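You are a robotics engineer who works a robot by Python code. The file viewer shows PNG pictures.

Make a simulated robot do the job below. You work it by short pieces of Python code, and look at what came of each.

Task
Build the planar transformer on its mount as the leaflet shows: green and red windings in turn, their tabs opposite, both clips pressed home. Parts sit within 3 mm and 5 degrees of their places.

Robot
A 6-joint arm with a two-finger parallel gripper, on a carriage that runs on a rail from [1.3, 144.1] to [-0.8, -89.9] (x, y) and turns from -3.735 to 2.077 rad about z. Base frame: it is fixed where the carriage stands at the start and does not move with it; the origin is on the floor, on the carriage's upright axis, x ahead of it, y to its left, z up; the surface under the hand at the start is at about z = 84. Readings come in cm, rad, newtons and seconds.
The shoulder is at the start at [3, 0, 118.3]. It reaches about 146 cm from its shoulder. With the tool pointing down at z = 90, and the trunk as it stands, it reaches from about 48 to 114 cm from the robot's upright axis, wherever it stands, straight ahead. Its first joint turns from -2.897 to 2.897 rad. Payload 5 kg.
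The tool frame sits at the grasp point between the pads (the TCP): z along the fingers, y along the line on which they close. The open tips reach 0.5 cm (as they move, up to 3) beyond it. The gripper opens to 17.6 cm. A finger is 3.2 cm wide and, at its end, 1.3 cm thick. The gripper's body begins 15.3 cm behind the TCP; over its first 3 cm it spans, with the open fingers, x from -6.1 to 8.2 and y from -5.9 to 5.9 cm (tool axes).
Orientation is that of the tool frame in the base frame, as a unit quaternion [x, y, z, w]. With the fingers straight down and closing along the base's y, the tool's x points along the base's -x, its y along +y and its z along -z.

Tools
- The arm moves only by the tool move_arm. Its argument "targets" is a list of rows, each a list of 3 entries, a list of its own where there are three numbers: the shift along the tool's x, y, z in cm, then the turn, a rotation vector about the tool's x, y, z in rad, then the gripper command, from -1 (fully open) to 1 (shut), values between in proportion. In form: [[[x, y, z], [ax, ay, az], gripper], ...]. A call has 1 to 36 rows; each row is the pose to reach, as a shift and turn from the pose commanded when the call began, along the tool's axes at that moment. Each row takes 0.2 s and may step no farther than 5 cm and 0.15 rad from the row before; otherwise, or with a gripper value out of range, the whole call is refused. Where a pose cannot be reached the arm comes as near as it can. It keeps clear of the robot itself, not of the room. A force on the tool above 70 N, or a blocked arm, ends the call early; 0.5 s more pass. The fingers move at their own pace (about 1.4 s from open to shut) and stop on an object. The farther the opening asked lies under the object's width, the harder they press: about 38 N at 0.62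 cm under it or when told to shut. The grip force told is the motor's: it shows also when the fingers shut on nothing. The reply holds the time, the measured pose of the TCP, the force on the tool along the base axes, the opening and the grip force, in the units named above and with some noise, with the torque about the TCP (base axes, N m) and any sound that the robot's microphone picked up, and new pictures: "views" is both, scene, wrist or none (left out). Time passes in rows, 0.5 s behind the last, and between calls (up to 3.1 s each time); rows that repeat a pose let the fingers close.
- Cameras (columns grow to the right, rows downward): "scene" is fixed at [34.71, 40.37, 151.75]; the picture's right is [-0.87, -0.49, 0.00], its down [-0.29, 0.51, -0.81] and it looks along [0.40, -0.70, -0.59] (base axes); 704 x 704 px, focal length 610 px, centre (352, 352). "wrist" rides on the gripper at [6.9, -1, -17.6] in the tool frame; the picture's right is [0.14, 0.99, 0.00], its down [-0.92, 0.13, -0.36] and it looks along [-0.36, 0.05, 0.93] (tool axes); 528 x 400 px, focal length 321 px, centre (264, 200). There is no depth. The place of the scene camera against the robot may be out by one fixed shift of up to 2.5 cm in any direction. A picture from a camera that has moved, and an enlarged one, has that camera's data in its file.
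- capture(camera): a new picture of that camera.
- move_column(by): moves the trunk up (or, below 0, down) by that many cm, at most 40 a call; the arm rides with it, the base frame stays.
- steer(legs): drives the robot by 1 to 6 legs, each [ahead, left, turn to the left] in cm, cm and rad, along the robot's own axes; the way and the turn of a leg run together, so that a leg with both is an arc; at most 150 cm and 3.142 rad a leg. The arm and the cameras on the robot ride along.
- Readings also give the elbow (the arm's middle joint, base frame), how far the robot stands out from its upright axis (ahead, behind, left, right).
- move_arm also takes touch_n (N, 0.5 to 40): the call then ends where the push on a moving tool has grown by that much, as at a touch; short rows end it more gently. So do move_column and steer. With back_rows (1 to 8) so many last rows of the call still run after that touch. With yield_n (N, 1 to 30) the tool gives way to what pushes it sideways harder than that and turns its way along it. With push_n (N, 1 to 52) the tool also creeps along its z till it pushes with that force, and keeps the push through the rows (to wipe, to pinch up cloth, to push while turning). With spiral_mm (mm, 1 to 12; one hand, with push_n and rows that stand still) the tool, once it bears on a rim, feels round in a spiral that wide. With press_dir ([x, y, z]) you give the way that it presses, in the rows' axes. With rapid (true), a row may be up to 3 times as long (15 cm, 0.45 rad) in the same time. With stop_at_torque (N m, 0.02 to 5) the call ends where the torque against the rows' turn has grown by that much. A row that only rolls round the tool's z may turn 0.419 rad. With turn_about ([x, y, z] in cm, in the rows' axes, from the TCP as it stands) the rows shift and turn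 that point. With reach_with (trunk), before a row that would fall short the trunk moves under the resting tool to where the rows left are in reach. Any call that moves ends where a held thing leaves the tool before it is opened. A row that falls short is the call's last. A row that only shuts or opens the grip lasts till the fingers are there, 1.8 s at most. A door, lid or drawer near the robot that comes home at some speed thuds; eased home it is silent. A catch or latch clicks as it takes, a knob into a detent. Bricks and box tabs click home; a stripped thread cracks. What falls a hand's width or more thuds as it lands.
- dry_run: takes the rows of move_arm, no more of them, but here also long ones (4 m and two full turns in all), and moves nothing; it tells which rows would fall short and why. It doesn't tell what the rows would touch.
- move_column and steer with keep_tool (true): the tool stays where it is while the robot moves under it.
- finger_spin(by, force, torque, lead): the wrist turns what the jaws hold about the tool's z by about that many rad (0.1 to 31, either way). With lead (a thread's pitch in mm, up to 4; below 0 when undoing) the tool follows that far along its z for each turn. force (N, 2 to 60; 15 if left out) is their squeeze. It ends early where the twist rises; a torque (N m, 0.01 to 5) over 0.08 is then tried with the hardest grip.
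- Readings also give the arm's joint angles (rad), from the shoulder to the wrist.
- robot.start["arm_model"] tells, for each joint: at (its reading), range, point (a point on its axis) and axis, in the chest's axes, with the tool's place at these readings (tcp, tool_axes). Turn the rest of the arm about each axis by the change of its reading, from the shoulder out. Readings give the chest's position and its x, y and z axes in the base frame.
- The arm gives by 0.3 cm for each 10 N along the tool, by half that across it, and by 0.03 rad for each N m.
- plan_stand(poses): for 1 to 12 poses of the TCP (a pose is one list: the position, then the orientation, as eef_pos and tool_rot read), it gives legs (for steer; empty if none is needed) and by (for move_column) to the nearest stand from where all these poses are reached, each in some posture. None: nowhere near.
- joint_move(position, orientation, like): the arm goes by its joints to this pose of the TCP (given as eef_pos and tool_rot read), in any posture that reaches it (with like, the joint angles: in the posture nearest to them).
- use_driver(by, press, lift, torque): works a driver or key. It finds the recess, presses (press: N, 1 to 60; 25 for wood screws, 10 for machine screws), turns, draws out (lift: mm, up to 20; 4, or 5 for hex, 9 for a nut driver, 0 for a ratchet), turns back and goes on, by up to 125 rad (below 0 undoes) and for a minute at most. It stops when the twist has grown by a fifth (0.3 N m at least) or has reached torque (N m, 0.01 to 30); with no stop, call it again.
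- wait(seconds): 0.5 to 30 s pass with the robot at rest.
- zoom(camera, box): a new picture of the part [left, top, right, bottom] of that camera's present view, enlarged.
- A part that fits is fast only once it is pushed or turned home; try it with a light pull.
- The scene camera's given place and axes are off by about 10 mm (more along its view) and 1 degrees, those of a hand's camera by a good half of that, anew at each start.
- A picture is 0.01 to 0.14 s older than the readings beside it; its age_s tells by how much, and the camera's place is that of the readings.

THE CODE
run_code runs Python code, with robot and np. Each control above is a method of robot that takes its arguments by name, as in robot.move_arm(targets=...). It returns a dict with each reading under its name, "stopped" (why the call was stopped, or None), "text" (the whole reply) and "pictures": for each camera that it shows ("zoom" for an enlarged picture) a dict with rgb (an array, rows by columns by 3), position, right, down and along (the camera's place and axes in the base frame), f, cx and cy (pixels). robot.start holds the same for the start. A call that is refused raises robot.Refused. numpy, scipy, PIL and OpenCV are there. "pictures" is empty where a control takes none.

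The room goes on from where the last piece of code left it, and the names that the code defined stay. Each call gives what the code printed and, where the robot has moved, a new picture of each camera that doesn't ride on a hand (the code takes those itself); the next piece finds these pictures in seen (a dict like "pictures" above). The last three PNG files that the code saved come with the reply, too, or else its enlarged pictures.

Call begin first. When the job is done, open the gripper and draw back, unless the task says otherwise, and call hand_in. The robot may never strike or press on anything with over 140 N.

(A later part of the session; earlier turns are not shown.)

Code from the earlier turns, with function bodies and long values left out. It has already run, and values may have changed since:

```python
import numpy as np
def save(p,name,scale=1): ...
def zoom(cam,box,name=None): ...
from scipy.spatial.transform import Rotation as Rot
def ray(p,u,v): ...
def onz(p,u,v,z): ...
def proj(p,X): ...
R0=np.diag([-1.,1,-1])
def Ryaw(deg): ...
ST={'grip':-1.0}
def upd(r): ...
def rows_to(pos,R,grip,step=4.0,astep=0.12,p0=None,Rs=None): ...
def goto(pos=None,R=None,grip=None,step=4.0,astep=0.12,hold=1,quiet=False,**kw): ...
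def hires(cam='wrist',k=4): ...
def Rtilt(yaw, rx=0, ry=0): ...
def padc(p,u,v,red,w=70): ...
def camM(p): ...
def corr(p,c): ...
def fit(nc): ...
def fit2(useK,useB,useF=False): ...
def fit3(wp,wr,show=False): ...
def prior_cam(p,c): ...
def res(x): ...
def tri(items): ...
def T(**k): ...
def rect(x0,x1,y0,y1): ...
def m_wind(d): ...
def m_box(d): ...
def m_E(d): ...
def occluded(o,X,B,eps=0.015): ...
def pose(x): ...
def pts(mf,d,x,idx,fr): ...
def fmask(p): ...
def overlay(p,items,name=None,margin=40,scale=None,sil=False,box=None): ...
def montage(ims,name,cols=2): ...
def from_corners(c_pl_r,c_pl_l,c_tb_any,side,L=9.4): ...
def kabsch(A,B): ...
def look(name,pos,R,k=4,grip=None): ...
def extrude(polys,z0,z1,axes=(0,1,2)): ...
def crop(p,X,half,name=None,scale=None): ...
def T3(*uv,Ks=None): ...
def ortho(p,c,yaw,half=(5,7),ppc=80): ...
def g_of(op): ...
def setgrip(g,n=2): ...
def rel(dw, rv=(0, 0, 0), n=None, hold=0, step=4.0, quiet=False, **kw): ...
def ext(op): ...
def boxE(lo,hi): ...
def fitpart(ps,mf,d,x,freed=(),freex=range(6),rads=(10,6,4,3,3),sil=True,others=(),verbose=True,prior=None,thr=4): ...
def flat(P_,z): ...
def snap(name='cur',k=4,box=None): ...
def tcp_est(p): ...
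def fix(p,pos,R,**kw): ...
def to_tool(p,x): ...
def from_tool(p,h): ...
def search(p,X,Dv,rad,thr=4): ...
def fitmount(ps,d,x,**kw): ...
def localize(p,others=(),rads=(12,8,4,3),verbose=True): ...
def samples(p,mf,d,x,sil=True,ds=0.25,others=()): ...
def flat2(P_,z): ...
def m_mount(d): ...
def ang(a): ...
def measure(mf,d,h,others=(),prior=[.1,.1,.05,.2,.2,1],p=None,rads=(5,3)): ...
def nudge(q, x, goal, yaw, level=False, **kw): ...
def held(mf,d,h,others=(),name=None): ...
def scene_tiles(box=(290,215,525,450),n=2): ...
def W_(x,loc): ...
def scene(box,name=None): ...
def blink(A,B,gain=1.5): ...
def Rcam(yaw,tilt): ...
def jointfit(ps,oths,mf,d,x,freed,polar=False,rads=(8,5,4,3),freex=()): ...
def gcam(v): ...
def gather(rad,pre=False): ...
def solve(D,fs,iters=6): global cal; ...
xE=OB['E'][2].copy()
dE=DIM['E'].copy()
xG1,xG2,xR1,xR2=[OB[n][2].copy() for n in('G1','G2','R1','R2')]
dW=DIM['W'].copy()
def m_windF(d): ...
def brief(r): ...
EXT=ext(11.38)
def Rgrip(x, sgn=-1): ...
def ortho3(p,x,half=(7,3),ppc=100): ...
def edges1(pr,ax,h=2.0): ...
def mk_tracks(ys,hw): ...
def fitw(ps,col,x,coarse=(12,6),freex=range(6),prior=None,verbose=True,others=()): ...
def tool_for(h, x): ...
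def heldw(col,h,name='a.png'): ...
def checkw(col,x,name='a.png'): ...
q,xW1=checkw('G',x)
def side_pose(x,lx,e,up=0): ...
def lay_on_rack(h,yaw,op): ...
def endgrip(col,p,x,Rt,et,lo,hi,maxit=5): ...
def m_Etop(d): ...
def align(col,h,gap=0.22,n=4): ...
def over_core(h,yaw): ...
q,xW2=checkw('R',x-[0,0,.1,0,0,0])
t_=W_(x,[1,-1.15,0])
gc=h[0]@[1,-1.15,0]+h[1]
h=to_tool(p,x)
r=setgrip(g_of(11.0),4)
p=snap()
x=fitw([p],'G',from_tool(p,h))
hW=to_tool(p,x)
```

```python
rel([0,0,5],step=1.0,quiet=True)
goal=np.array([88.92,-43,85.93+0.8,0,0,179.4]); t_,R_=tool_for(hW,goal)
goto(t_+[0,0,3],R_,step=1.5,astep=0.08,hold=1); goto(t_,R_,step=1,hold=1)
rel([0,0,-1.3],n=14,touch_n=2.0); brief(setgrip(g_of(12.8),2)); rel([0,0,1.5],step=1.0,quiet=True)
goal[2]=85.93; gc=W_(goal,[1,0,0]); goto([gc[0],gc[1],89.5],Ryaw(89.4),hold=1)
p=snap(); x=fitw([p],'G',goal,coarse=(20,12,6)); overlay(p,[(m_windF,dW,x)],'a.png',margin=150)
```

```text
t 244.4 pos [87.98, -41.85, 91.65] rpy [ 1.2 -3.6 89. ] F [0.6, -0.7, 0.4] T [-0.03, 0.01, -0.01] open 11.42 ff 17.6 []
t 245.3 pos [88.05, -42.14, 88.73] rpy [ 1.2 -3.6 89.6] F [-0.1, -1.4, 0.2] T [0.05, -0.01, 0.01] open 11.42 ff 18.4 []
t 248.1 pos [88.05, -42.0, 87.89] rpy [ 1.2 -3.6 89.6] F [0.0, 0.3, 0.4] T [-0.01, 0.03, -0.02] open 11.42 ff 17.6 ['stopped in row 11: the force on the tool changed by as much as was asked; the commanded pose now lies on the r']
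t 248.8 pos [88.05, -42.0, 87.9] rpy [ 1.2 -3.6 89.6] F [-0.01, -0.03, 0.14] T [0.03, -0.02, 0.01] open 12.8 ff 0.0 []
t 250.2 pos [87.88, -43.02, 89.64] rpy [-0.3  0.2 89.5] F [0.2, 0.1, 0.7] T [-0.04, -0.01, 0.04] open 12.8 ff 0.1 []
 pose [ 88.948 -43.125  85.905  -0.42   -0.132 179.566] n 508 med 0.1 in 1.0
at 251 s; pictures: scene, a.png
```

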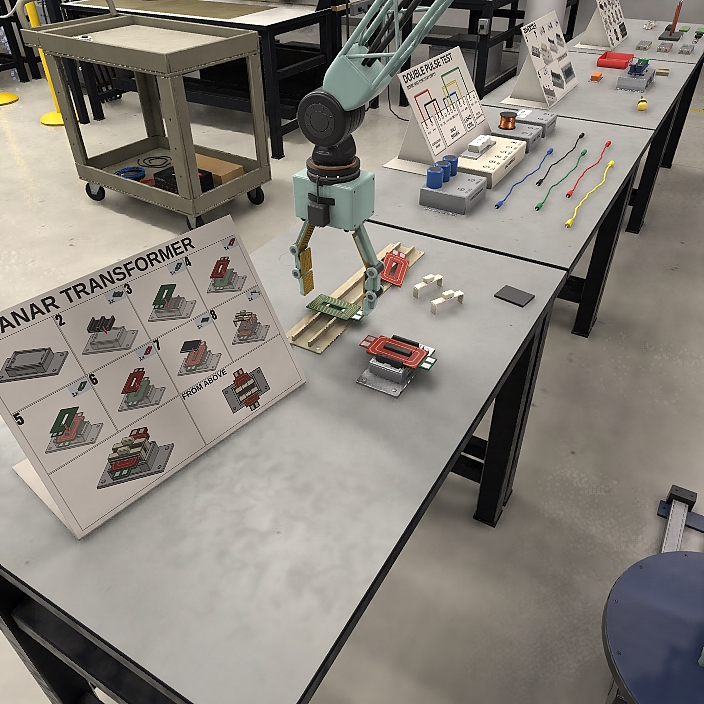

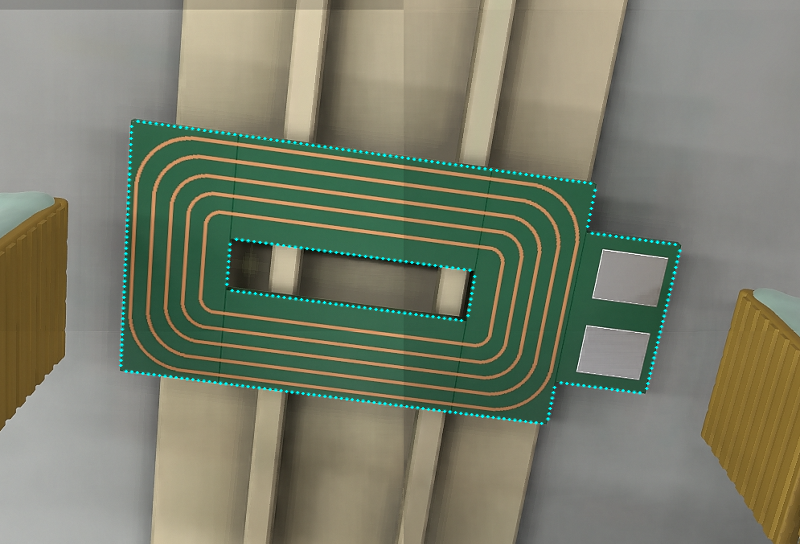

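```python
hW=endgrip('G',p,x,Ryaw(x[5]-90),0.11,0.05,0.17)
assert ST['r']['finger_force']>12
over_core(hW,180); q,x,off=align('G',hW)
```

```text
grip centre in tool [-0.041 -0.054  2.023] e 0.119 [508.     0.11   1.  ] [-0.26, -0.13, -0.09]
t 254.7 pos [87.98, -43.12, 87.87] rpy [ 0.1 -0.1 89.5] F [0.04, -0.17, 0.1] T [0.02, -0.02, -0.01] open 11.39 ff 20.6 []
t 255.9 pos [87.91, -43.18, 90.5] rpy [ 0.1 -0.1 89.5] F [0.8, 0.9, -1.1] T [-0.03, 0.02, 0.01] open 11.39 ff 20.5 []
 pose [ 88.915 -43.096  88.505  -0.346  -0.465 179.453] n 502 med 0.12 in 1.0
in tool [-0.048 -0.978  2.025] e at plain/tab end [np.float64(0.082), np.float64(0.167)]
t 260.5 pos [69.9, -34.56, 91.15] rpy [-0.   0.5 89.5] F [0.1, 0.2, -1.5] T [-0.07, 0.04, -0.01] open 11.39 ff 20.9 []
offset [0.21  0.011] bottom-legtop 0.856 tilt [ 0.01 -0.43] yaw 0.02 slip [ 0. -0.  0.] q [344.     0.28   1.  ] [502.     0.12   1.  ] F [-0.09, -0.11, -0.04]
offset [0.049 0.031] bottom-legtop 0.164 tilt [ 0.03 -0.4 ] yaw 0.02 slip [ 0. -0.  0.] q [351.     0.28   1.  ] [502.     0.12   1.  ] F [0.09, 0.14, -0.27]
offset [-0.035 -0.017] bottom-legtop 0.155 tilt [ 0.06 -0.31] yaw 0.02 slip [ 0. -0.  0.] q [352.    0.3   1. ] [502.     0.13   1.  ] F [0.01, 0.01, -0.39]
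remaining [-0.005 -0.001]
at 263 s; pictures: scene, a.png
```

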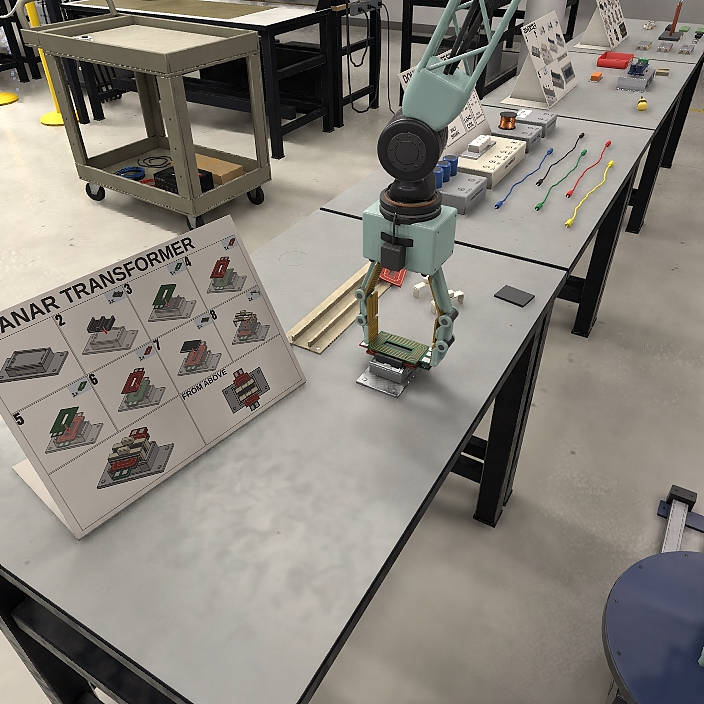

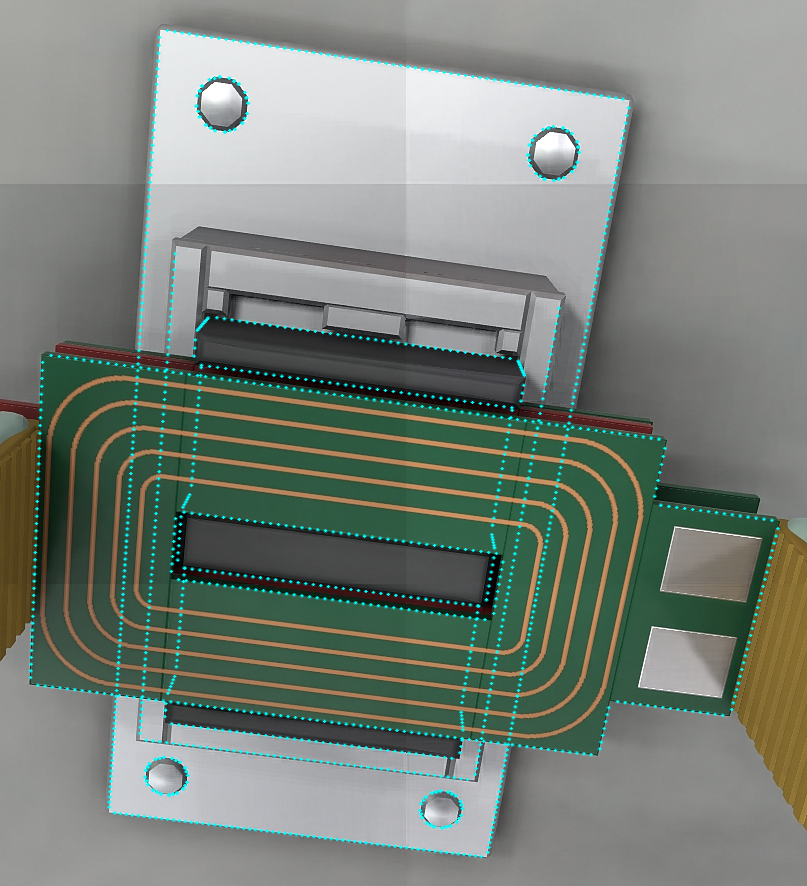

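```python
rel([0,0,-0.54],n=7,hold=1,touch_n=2.5)
q,x=heldw('G',hW)
```

```text
t 265.1 pos [69.6, -34.63, 89.97] rpy [-0.2  0.4 89.5] F [0.0, 0.1, 0.6] T [-0.02, -0.01, 0.01] open 11.39 ff 21.2 []
offset [-0.041 -0.016] bottom-legtop -0.369 tilt [ 0.1  -0.33] yaw 0.02 slip [ 0. -0.  0.] q [358.     0.23   0.99] [502.     0.12   1.  ] F [-0.13, 0.1, -0.13]
at 266 s; pictures: scene, a.png
```

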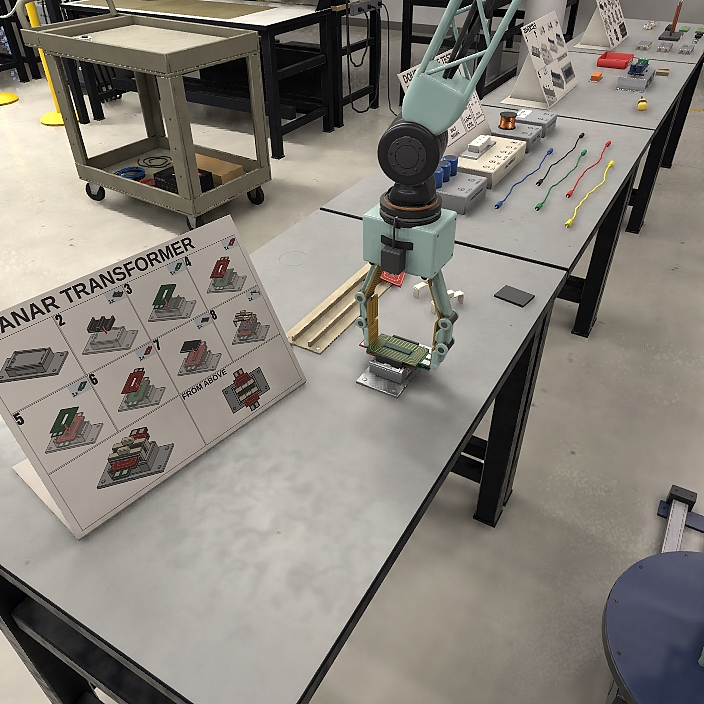

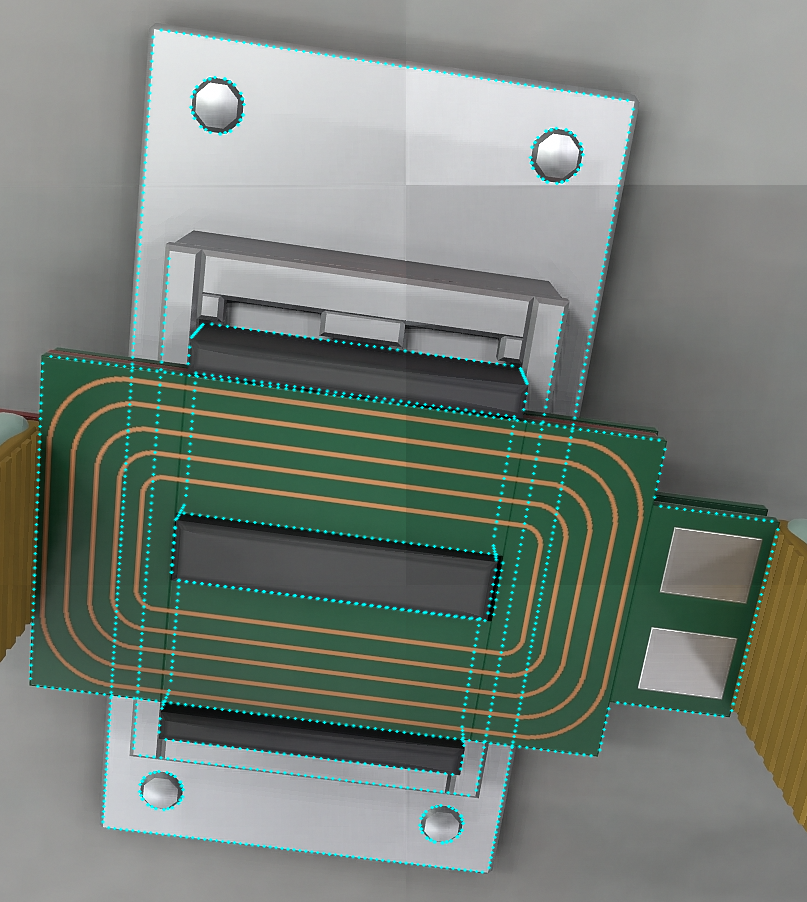

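```python
brief(setgrip(g_of(12.8),2)); rel([0,0,3],step=1,hold=1,quiet=True)
q,xW3=checkw('G',x-[0,0,.1,0,0,0])
_,xE2=fitpart([q],m_Etop,dE,xE,freex=[0,1,5],rads=(6,4,3),thr=3); print(xE2-xE); xE[[0,1,5]]=xE2[[0,1,5]]
scene([360,315,440,395],'b.png')
oth=[(m_E,dE,xE),(m_wind,dW,xW1),(m_wind,dW,xW2),(m_wind,dW,xW3)]
rel([0,0,3],quiet=True)
goto([86,-61,94],Ryaw(15),hold=1); p=snap('r2'); x=fitw([p],'R',xR2); print(xR2); KR=crop(p,xR2[:3],450,'c.png')
```

```text
t 266.6 pos [69.6, -34.63, 89.97] rpy [-0.1  0.4 89.5] F [-0.17, 0.1, -0.08] T [0.02, -0.01, 0.0] open 12.81 ff 0.1 []
placed offset [-0.043 -0.023] bottom-legtop -0.549 tilt [-0.47 -0.18] yaw 179.47 [508.    0.1   1. ]
 pose [ 70.659 -34.515  86.677   0.      0.     -0.822] n 72 med 0.61 in 0.94
[ 0.012 -0.001  0.     0.     0.    -0.27 ]
t 271.5 pos [86.03, -60.86, 94.01] rpy [ 0.5  0.6 14.9] F [0.1, -0.5, 0.0] T [-0.04, -0.05, -0.02] open 12.81 ff 0.1 []
 pose [ 85.638 -62.396  85.67   20.496  -5.523 -74.199] n 220 med 0.07 in 1.0
[ 85.581 -62.386  85.648  20.563  -6.079 -74.322]
at 272 s; pictures: scene, a.png, b.png, c.png
```

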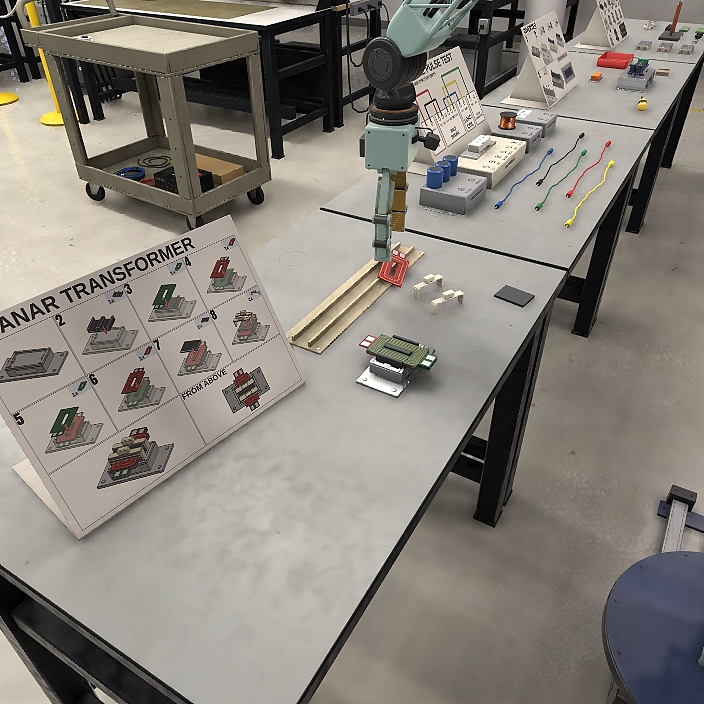

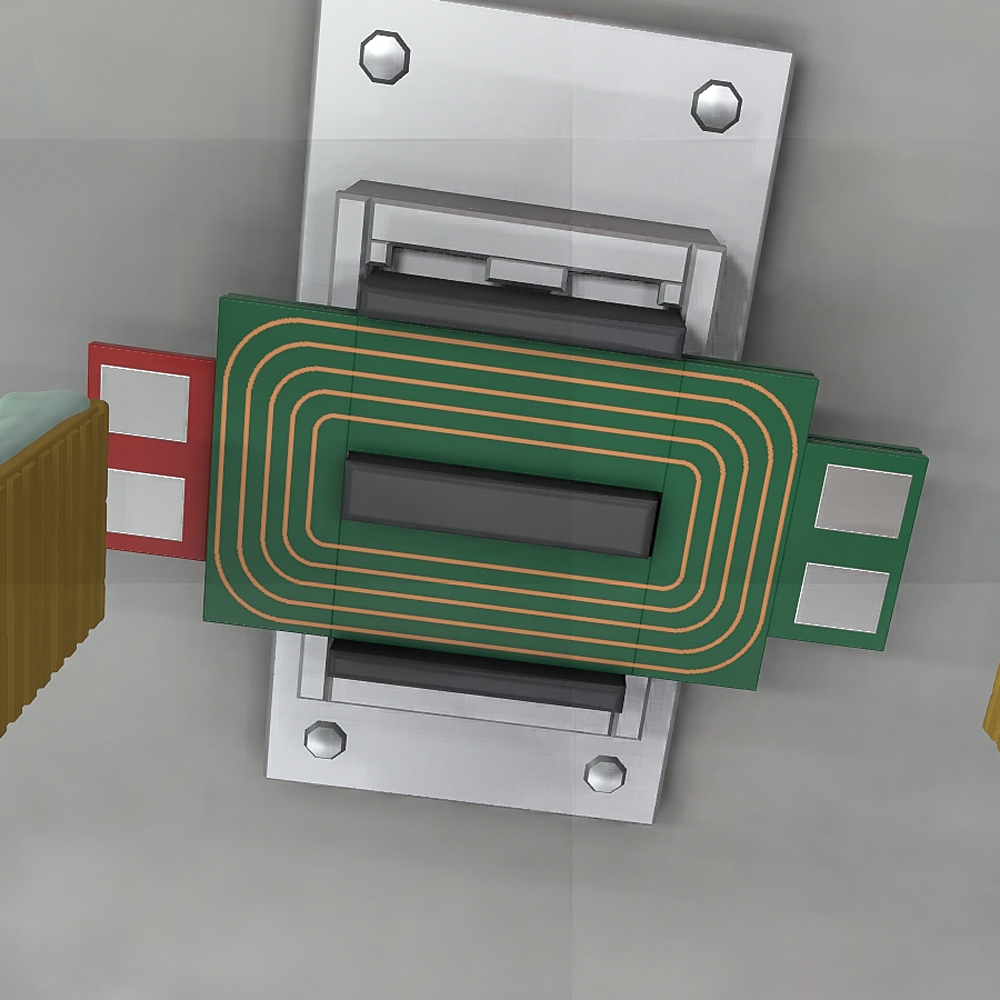

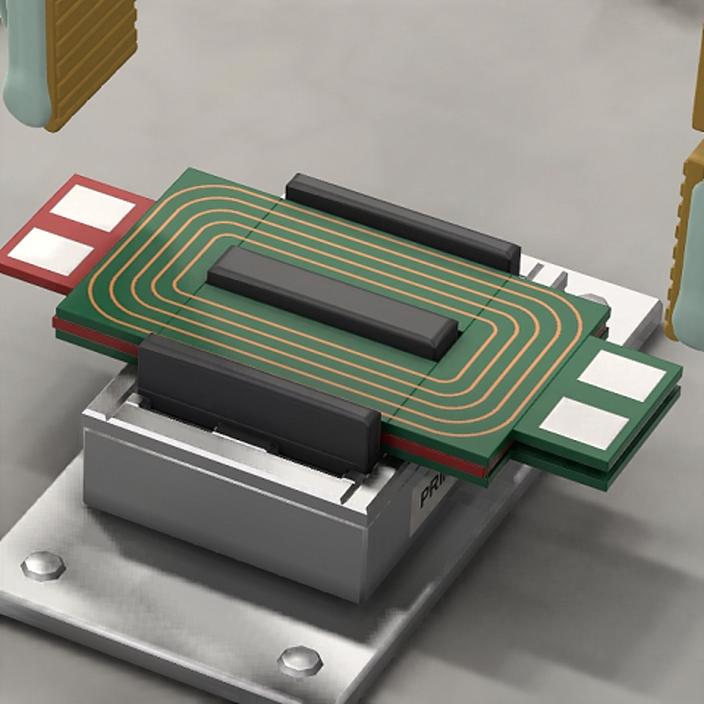

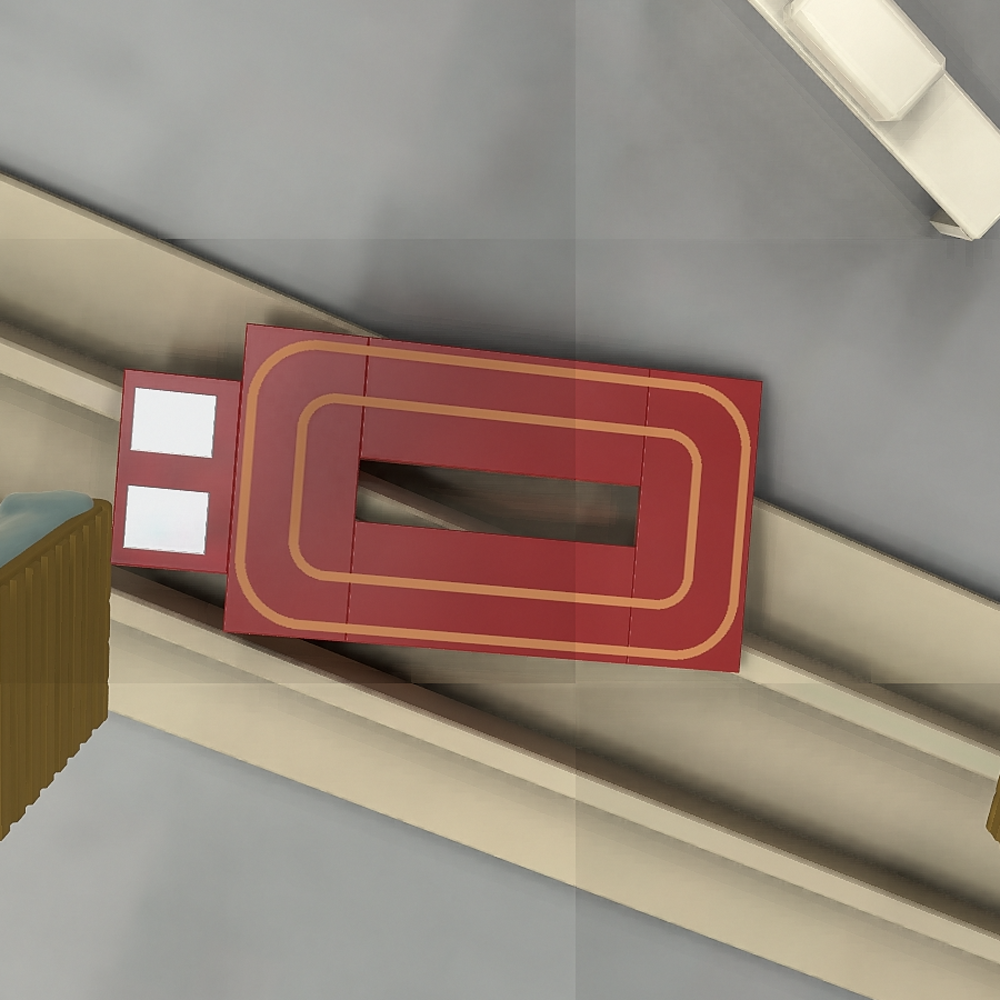

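```python
xE[5]=-0.62
for nm,uv,z_ in(('rail1 a',(5,339),85.69),('rail1 b',(5,373),85.69),('rail1 a',(995,752),85.69),('rail1 b',(995,783),85.69),('rail2 a',(115,592),85.69),('rail2 b',(115,617),85.69),('rail2 a',(995,935),85.69),('rail2 b',(995,960),85.69),('base',(5,178),84.55),('base',(995,608),84.55)):
    print(nm,onz(KR,*uv,z_))
xR2=(x+xR2)/2
def clearance(P_):
    xs=P_[:,0]-(P_[:,1]+62)*0.0098; z_=P_[:,2]; d=[z_-83.99]
    for a,b,top in((83.9,92.75,84.56),(86.3,86.95,85.70),(89.8,90.45,85.70)):
        dx=np.maximum(a-xs,xs-b); dz=z_-top
        d.append(np.where((dx>0)&(dz>0),np.hypot(dx,dz),np.maximum(dx,dz)))
    return np.min(d)
gx,gy=np.meshgrid(np.linspace(-1.6,1.6,17),np.linspace(0,1.3,5))
def tips(t,R,op):
    return np.vstack([np.c_[gx.ravel(),s*(op/2+gy.ravel()),np.full(gx.size,ext(op))]@R.T+t for s in(-1,1)])
res_=[]
for roll in np.arange(0,22,2.):
  for pitch in(-7,-6,-5,-4,-3):
    Rw=pose([0,0,0,roll,pitch,xR2[5]])[0]; R_=Rw@Rot.from_euler('z',90,degrees=True).as_matrix()@R0
    for sh in np.arange(-0.4,1.5,0.2):
      for dz in np.arange(-0.2,0.8,0.05):
        t_=W_(xR2,[1,sh,-0.24])+R_[:,2]*(dz-EXT)
        c=min(clearance(tips(t_,R_,o)) for o in(11.38,11.8,12.3))
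        if c<0.05: continue
        ys=np.linspace(-1.69,1.69,35); ok=np.ones(35,bool)
        for lx in(-4.69,6.69):
            L_=(W_(xR2,np.c_[np.full(35,lx),ys,np.full(35,-.24)])-t_)@R_; ok&=(abs(L_[:,0])<1.45)&(EXT-L_[:,2]>0.12)
        if ok.sum(): res_.append((min(c,0.3),ok.sum()*0.1,roll,pitch,sh,dz,ys[ok].min(),ys[ok].max()))
res_=np.array(res_)
for cmin in(0.05,0.1,0.15,0.2):
    a=res_[res_[:,0]>=cmin]; print(cmin); print(a[np.argsort(-a[:,1]-a[:,0])[:4]].round(2))
```

```text
rail1 a [ 86.249 -71.332  85.69 ]
rail1 b [ 86.815 -71.182  85.69 ]
rail1 a [ 86.476 -51.735  85.69 ]
rail1 b [ 87.056 -51.414  85.69 ]
rail2 a [ 89.921 -68.293  85.69 ]
rail2 b [ 90.388 -68.155  85.69 ]
rail2 a [ 90.053 -49.755  85.69 ]
rail2 b [ 90.571 -49.468  85.69 ]
base [ 83.88  -72.383  84.55 ]
base [ 84.102 -52.679  84.55 ]
0.05
[[ 0.05  2.    0.   -5.    0.2   0.35 -0.2   1.69]
 [ 0.07  1.9   0.   -6.    0.2   0.25 -0.1   1.69]
 [ 0.06  1.9   2.   -6.    0.2   0.25 -0.1   1.69]
 [ 0.05  1.9   2.   -5.    0.2   0.3  -0.1   1.69]]
0.1
[[ 0.1   1.8   0.   -5.    0.2   0.3   0.    1.69]
 [ 0.1   1.8   4.   -6.    0.2   0.2   0.    1.69]
 [ 0.15  1.7   0.   -5.    0.2   0.25  0.1   1.69]
 [ 0.12  1.7   0.   -6.    0.2   0.2   0.1   1.69]]
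0.15
[[ 0.15  1.7   0.   -5.    0.2   0.25  0.1   1.69]
 [ 0.19  1.6   0.   -5.    0.2   0.2   0.2   1.69]
 [ 0.17  1.6   0.   -6.    0.2   0.15  0.2   1.69]
 [ 0.16  1.6   2.   -6.    0.2   0.15  0.2   1.69]]
0.2
[[ 0.23  1.3   0.   -5.    0.    0.1   0.3   1.49]
 [ 0.2   1.2   6.   -6.    0.2   0.05  0.6   1.69]
 [ 0.28  1.1   0.   -5.    0.    0.05  0.5   1.49]
 [ 0.25  1.1   0.   -6.    0.   -0.    0.5   1.49]]
at 272 s; pictures: none, as the robot has not moved
```

```python
def r2_pose(x,up=0):
    Rw=pose([0,0,0,4,-5.7,x[5]])[0]; R_=Rw@Rot.from_euler('z',90,degrees=True).as_matrix()@R0
    return W_(x,[1,0.15,-0.24])+R_[:,2]*(0.2-EXT-up),R_
t_,R_=r2_pose(xR2,2.5); goto(t_,R_,grip=g_of(12.4),step=2,hold=2)
p=snap(); x=fitw([p],'R',xR2); t_,R_=r2_pose(x,1.0); fix(p,t_,R_,step=0.4,hold=1,touch_n=2.5)
p=snap(); x=fitw([p],'R',x); t_,R_=r2_pose(x,0); print('to go',t_-tcp_est(p)[0]); fix(p,t_,R_,step=0.1,hold=1,touch_n=2.0)
p=snap(); x=fitw([p],'R',x); h=to_tool(p,x)
for loc in([6.69,0,-.24],[6.69,1.69,-.24],[-4.69,0,-.24],[-4.69,1.69,-.24]):
    g_=h[0]@loc+h[1]; print(loc,g_,'e',round(EXT-g_[2],3))
overlay(p,[(m_windF,dW,x)],'a.png',margin=200); scene([360,230,430,300],'b.png')
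```

```text
t 273.3 pos [85.64, -63.15, 90.24] rpy [-5.7 -4.3 16.2] F [0.07, -0.28, -0.43] T [0.0, 0.03, -0.03] open 12.39 ff 0.0 []
 pose [ 85.616 -62.521  85.616  20.149  -5.624 -74.184] n 220 med 0.08 in 1.0
t 275.0 pos [85.72, -63.1, 88.69] rpy [-5.7 -4.3 16.1] F [0.3, 0.4, 0.1] T [0.0, 0.05, 0.01] open 12.39 ff 0.1 []
 pose [ 85.613 -62.489  85.629  20.129  -5.595 -74.232] n 220 med 0.09 in 1.0
to go [ 0.111 -0.167 -0.959]
t 277.9 pos [85.84, -63.12, 87.78] rpy [-5.9 -3.7 16.2] F [-0.2, 0.0, -0.9] T [-0.01, 0.0, 0.03] open 12.39 ff 0.0 []
 pose [ 85.577 -62.474  85.654  20.064  -5.725 -74.193] n 220 med 0.09 in 1.0
[6.69, 0, -0.24] [ 0.116 -5.712  2.246] e 0.136
[6.69, 1.69, -0.24] [-1.507 -5.713  1.773] e 0.61
[-4.69, 0, -0.24] [0.108 5.668 2.231] e 0.151
[-4.69, 1.69, -0.24] [-1.514  5.667  1.758] e 0.624
at 278 s; pictures: scene, a.png, b.png
```

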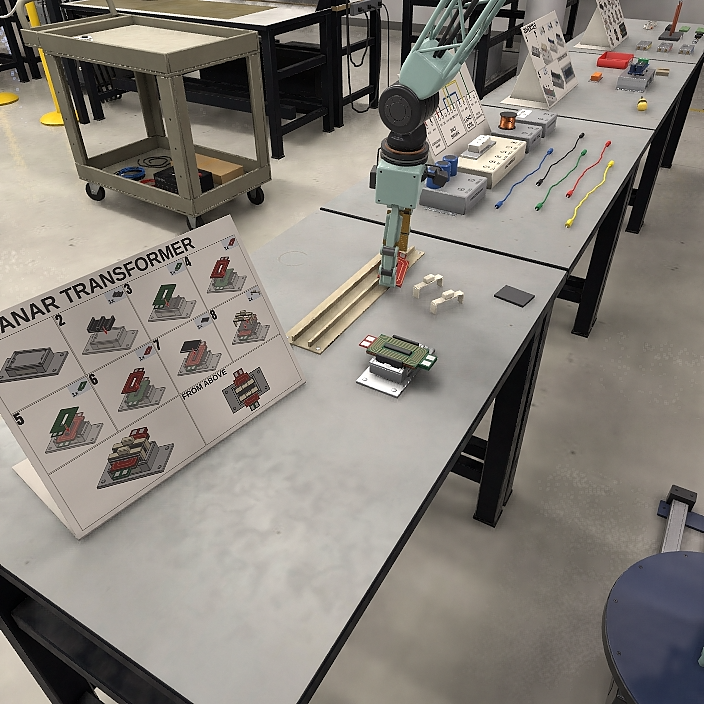

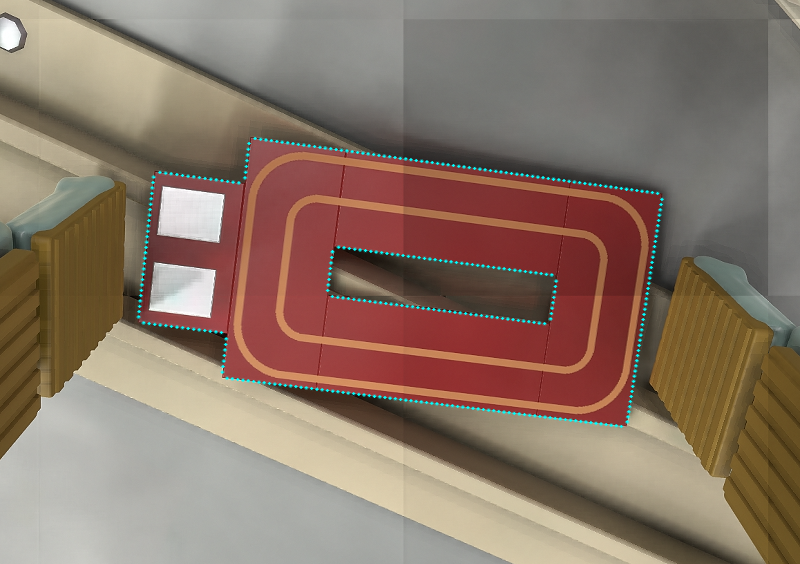

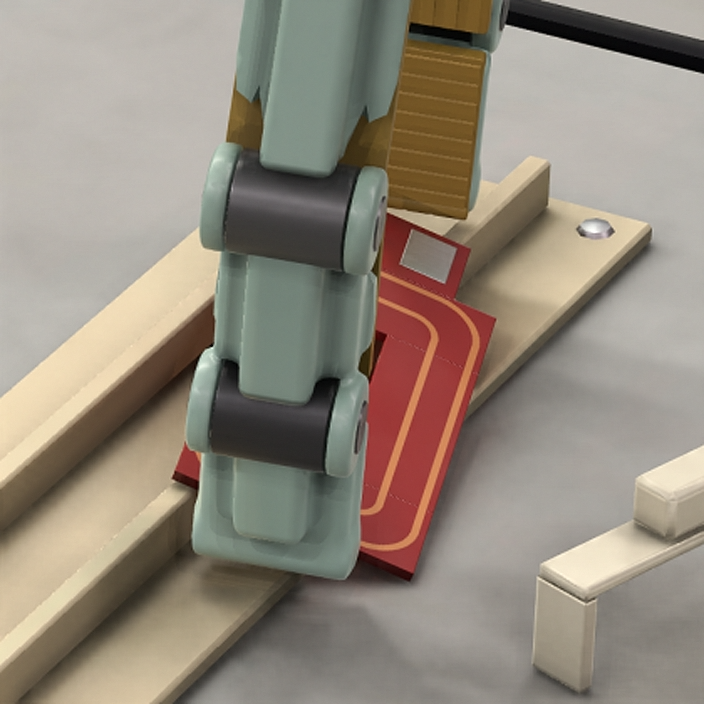

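```python
r=setgrip(g_of(11.0),4); brief(r)
if r['opening']>11.25 and r['finger_force']>12:
    rel([0,0,1.0],n=4,hold=1)
p=snap(); x=fitw([p],'R',from_tool(p,h)); hW=to_tool(p,x)
for loc in([6.69,0,-.24],[6.69,1.69,-.24],[-4.69,0,-.24],[-4.69,1.69,-.24]):
    g_=hW[0]@loc+hW[1]; print(loc,g_,'e',round(EXT-g_[2],3))
overlay(p,[(m_windF,dW,x)],'a.png',margin=200)
goal=np.array([88.0,-55,85.93+0.8,0,0,-0.6]); t_,R_=tool_for(hW,goal); print(t_,R_[:,2],robot.dry_run(targets=rows_to(t_,R_,0,step=10,astep=.3))['text'])
```

```text
t 279.6 pos [85.85, -62.97, 87.7] rpy [-5.9 -3.7 16.2] F [-0.3, -0.22, 0.36] T [0.05, 0.0, 0.01] open 11.43 ff 21.2 []
t 281.1 pos [85.93, -63.04, 88.7] rpy [-5.9 -3.8 16.2] F [-0.4, -1.3, -0.3] T [0.02, 0.06, 0.02] open 11.43 ff 21.2 []
 pose [ 85.669 -62.369  86.59   19.099  -5.581 -74.186] n 214 med 0.08 in 1.0
[6.69, 0, -0.24] [ 0.126 -5.69   2.25 ] e 0.132
[6.69, 1.69, -0.24] [-1.505 -5.693  1.805] e 0.577
[-4.69, 0, -0.24] [0.122 5.689 2.205] e 0.178
[-4.69, 1.69, -0.24] [-1.509  5.687  1.76 ] e 0.622
[ 88.998 -54.305  88.606] [ 0.001 -0.263 -0.965] every row is in reach
at 282 s; pictures: scene, a.png
```

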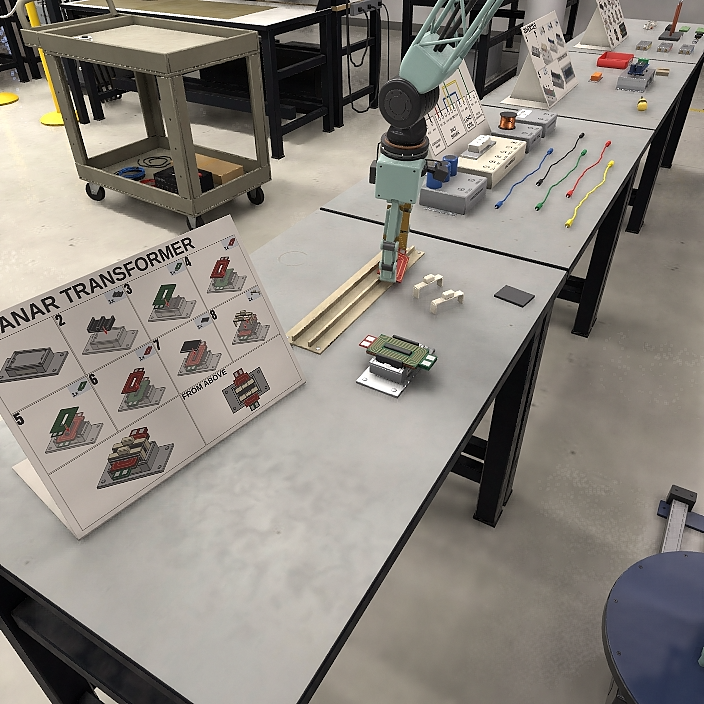

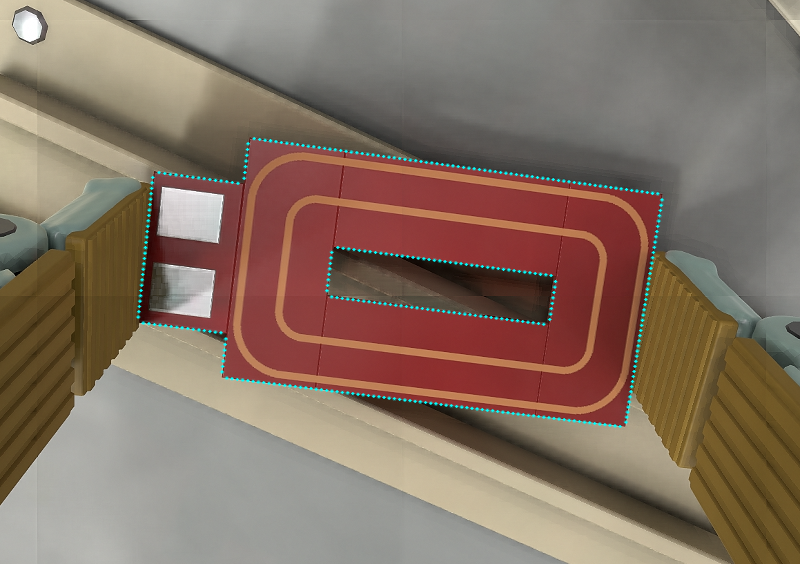

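```python
rel([0,0,4.5],step=1.0,quiet=True)
goal=np.array([87.95,-51,85.93+0.8,0,0,-0.6]); t_,R_=tool_for(hW,goal)
goto(t_+[0,0,3.5],R_,step=1.5,astep=0.08,hold=1)
p=snap(); x=fitw([p],'R',from_tool(p,hW)); hW=to_tool(p,x); t_,R_=tool_for(hW,goal)
fix(p,t_,R_,step=1,hold=1)
rel([0,0,-1.3],n=14,touch_n=2.0); brief(setgrip(g_of(12.8),2)); rel([0,0,2.0],step=1.0,quiet=True)
goal[2]=85.93; gc=W_(goal,[1,0,0]); goto([gc[0],gc[1],89.7],Ryaw(89.4),hold=2)
p=snap(); x=fitw([p],'R',goal,coarse=(20,12,6)); overlay(p,[(m_windF,dW,x)],'a.png',margin=150)
```

```text
t 287.0 pos [89.0, -50.24, 92.21] rpy [-0.8 15.3 89.2] F [-0.4, -0.9, 0.6] T [0.03, -0.05, 0.01] open 11.43 ff 21.0 []
 pose [ 88.045 -50.998  90.318   0.147  -0.301  -0.841] n 214 med 0.12 in 1.0
t 288.6 pos [88.8, -50.24, 88.52] rpy [-0.2 15.4 89.6] F [-0.9, 0.4, -1.0] T [0.01, -0.02, 0.01] open 11.43 ff 21.6 []
t 291.0 pos [88.85, -50.37, 87.89] rpy [-0.3 15.4 89.5] F [-0.7, -0.5, -0.8] T [0.0, -0.03, -0.04] open 11.43 ff 20.9 ['stopped in row 10: the force on the tool changed by as much as was asked; the commanded pose now lies on the r']
t 291.8 pos [88.85, -50.37, 87.89] rpy [-0.3 15.4 89.5] F [0.08, -0.11, 0.06] T [0.04, 0.0, -0.01] open 12.76 ff 0.1 []
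t 293.9 pos [88.87, -51.13, 89.81] rpy [ 0.1  0.2 89. ] F [0.11, 0.5, -0.07] T [0.04, -0.02, -0.02] open 12.76 ff 0.0 []
 pose [ 87.871 -51.025  85.98   -0.156   0.307  -0.402] n 220 med 0.11 in 1.0
at 294 s; pictures: scene, a.png
```

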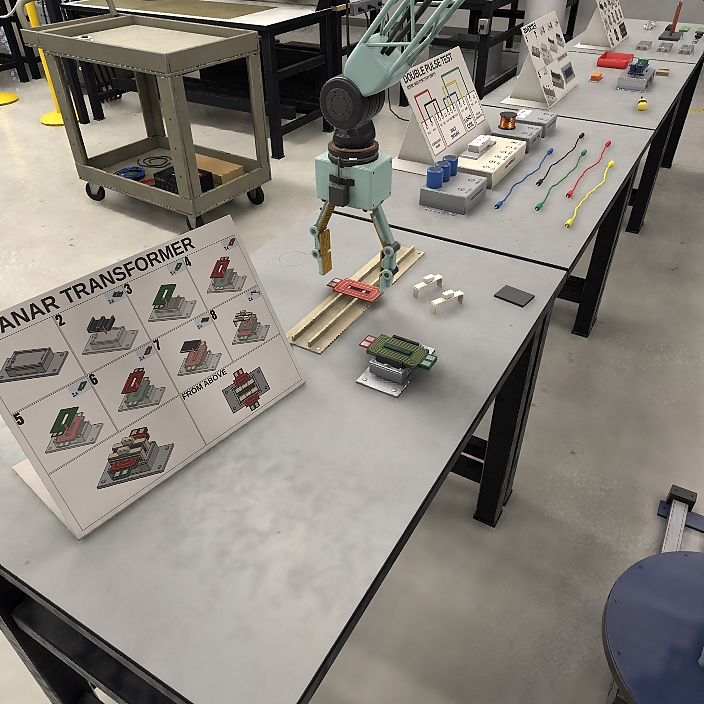

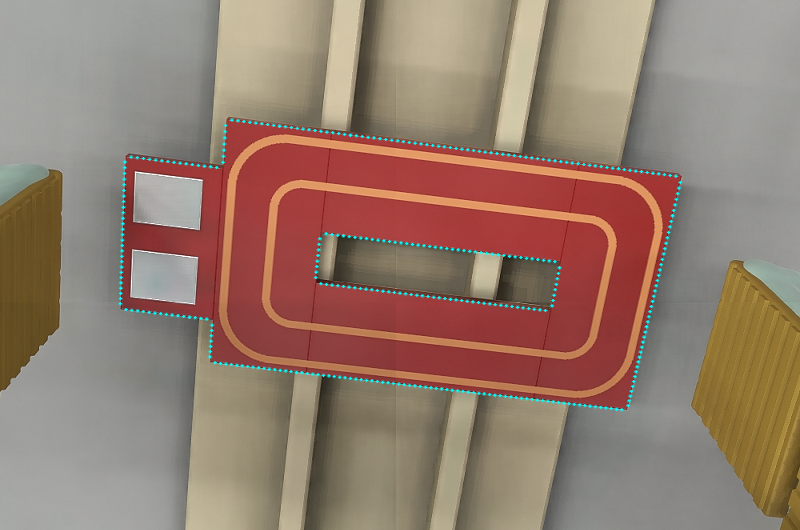

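```python
hW=endgrip('R',p,x,Ryaw(x[5]+90),0.06,0.02,0.10,maxit=8)
assert ST['r']['finger_force']>12
over_core(hW,0); q,x,off=align('R',hW)
```

```text
grip centre in tool [-0.05   0.1    2.092] e 0.05 [220.     0.11   1.  ] [0.17, -0.24, 0.38]
t 298.3 pos [88.9, -51.07, 88.11] rpy [ 0.1  0.1 90. ] F [0.07, 0.07, 0.18] T [-0.02, 0.01, -0.03] open 11.42 ff 20.6 []
t 299.6 pos [88.87, -50.98, 90.47] rpy [ 0.1  0.1 90. ] F [0.6, -1.5, -0.3] T [-0.02, 0.02, -0.02] open 11.42 ff 20.7 []
 pose [ 87.83  -50.877  88.411  -0.066   0.073  -0.128] n 214 med 0.11 in 1.0
in tool [-0.07   0.999  2.091] e at plain/tab end [np.float64(0.049), np.float64(0.055)]
t 304.7 pos [71.71, -34.58, 91.12] rpy [-0.2 -0.1 89.4] F [-0.5, 0.1, -0.1] T [0.0, 0.04, 0.02] open 11.42 ff 20.7 []
offset [ 0.006 -0.007] bottom-legtop 0.83 tilt [ 0.01 -0.13] yaw -0.06 slip [ 0. -0. -0.] q [343.     0.34   1.  ] [214.     0.12   1.  ] F [-0.18, 0.03, -0.42]
offset [-0.098 -0.053] bottom-legtop 0.119 tilt [ 0.03 -0.17] yaw -0.07 slip [ 0. -0. -0.] q [353.     0.27   1.  ] [214.     0.11   1.  ] F [0.02, 0.14, -0.14]
offset [-0.014 -0.005] bottom-legtop 0.206 tilt [ 0.05 -0.15] yaw -0.06 slip [ 0. -0.  0.] q [353.     0.25   1.  ] [214.     0.12   1.  ] F [-0.03, -0.18, -0.73]
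offset [-0.009 -0.004] bottom-legtop 0.208 tilt [ 0.04 -0.17] yaw -0.06 slip [ 0. -0. -0.] q [353.     0.25   1.  ] [214.     0.11   1.  ] F [-0.02, -0.2, -0.12]
remaining [-0.003 -0.001]
at 309 s; pictures: scene, a.png
```

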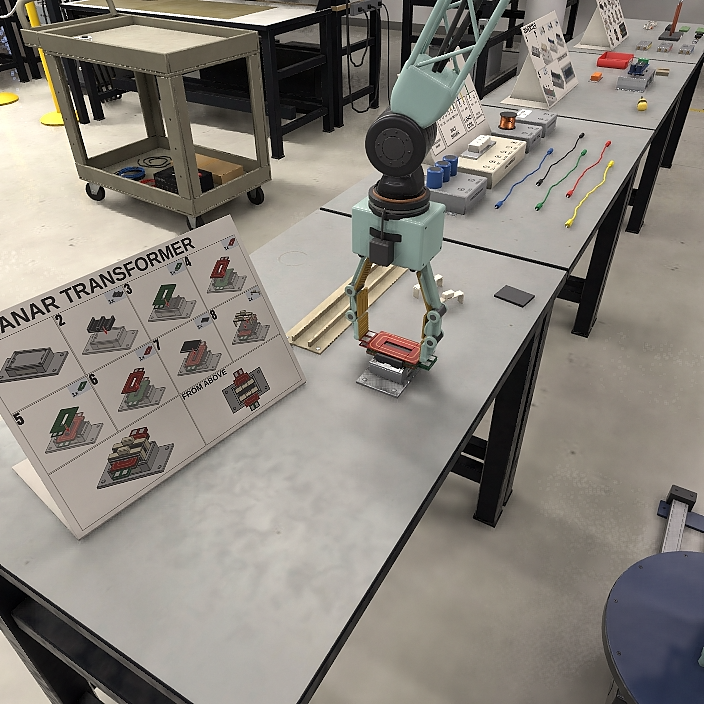

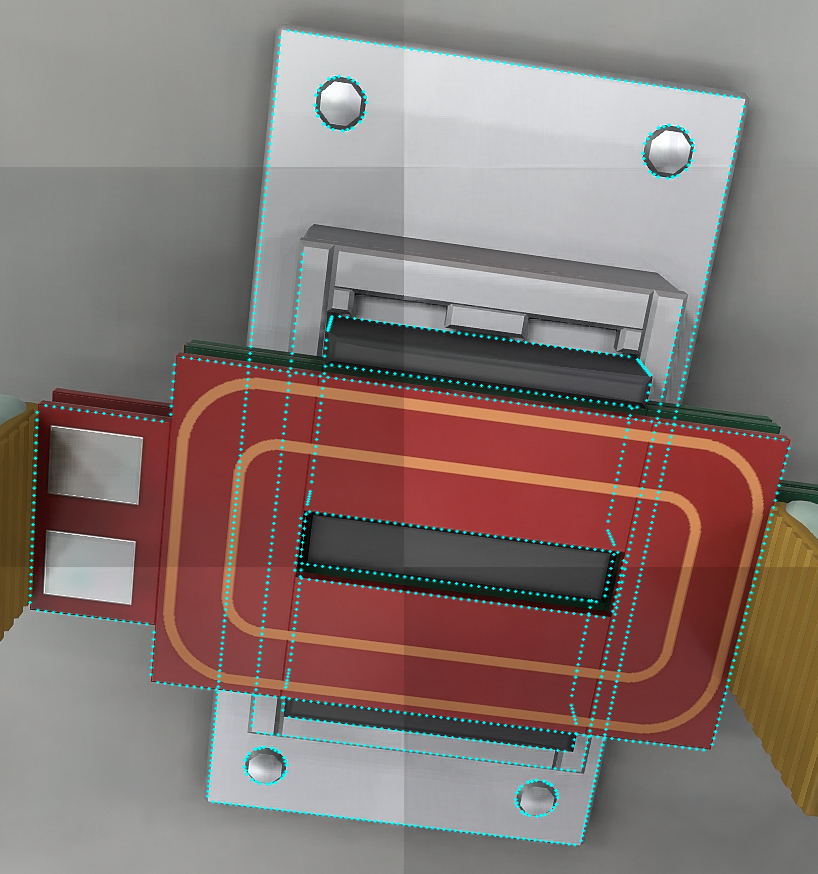

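```python
rel([0,0,-0.42],n=6,hold=1,touch_n=2.0)
q,x=heldw('R',hW)
```

```text
t 310.2 pos [71.69, -34.46, 90.23] rpy [-0.2 -0.1 89.4] F [-0.2, -0.2, -0.4] T [-0.02, 0.0, 0.04] open 11.42 ff 20.5 []
offset [0.055 0.037] bottom-legtop -0.188 tilt [ 0.03 -0.12] yaw -0.07 slip [ 0. -0.  0.] q [351.     0.23   1.  ] [214.     0.11   1.  ] F [-0.12, -0.23, -0.32]
at 311 s; pictures: scene, a.png
```

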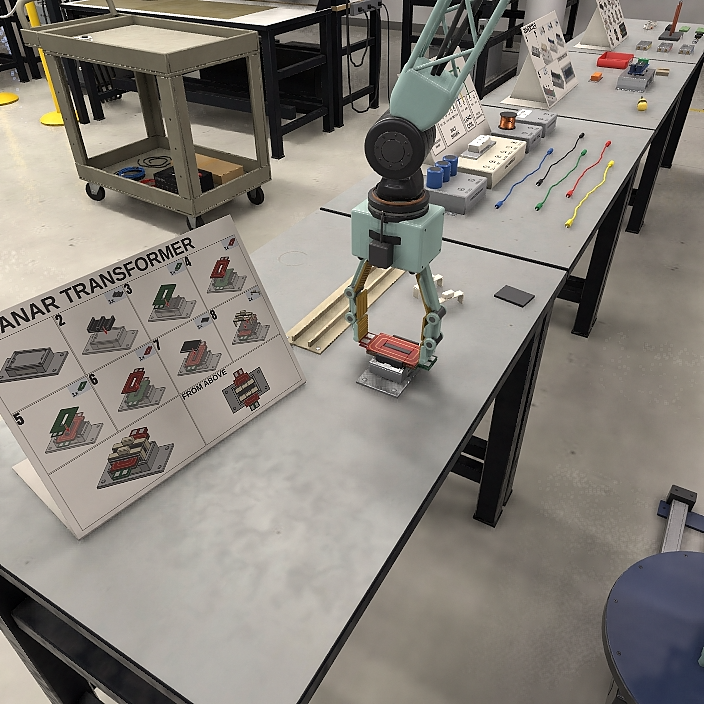

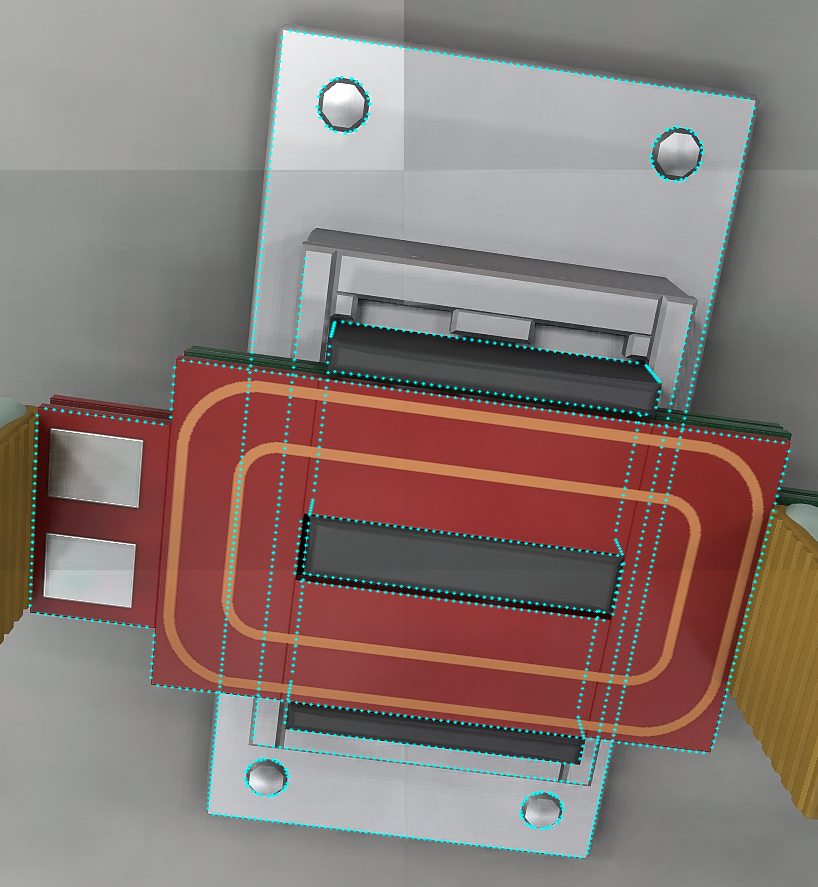

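```python
brief(setgrip(g_of(12.8),2)); rel([0,0,3],step=1,hold=1,quiet=True)
q,xW4=checkw('R',x-[0,0,.1,0,0,0])
_,xE2=fitpart([q],m_Etop,dE,xE,freex=[0,1,5],rads=(6,4,3),thr=3); print(xE2-xE)
scene([360,315,440,395],'b.png')
```

```text
t 311.7 pos [71.69, -34.46, 90.23] rpy [-0.2 -0.1 89.4] F [0.12, -0.18, -0.07] T [-0.01, -0.03, 0.01] open 12.82 ff 0.0 []
placed offset [0.052 0.044] bottom-legtop -0.247 tilt [-0.22  0.35] yaw -0.7 [220.     0.11   1.  ]
 pose [ 70.648 -34.507  86.677   0.      0.     -0.558] n 72 med 0.36 in 0.97
[-0.011  0.008  0.     0.     0.     0.062]
at 313 s; pictures: scene, a.png, b.png
```

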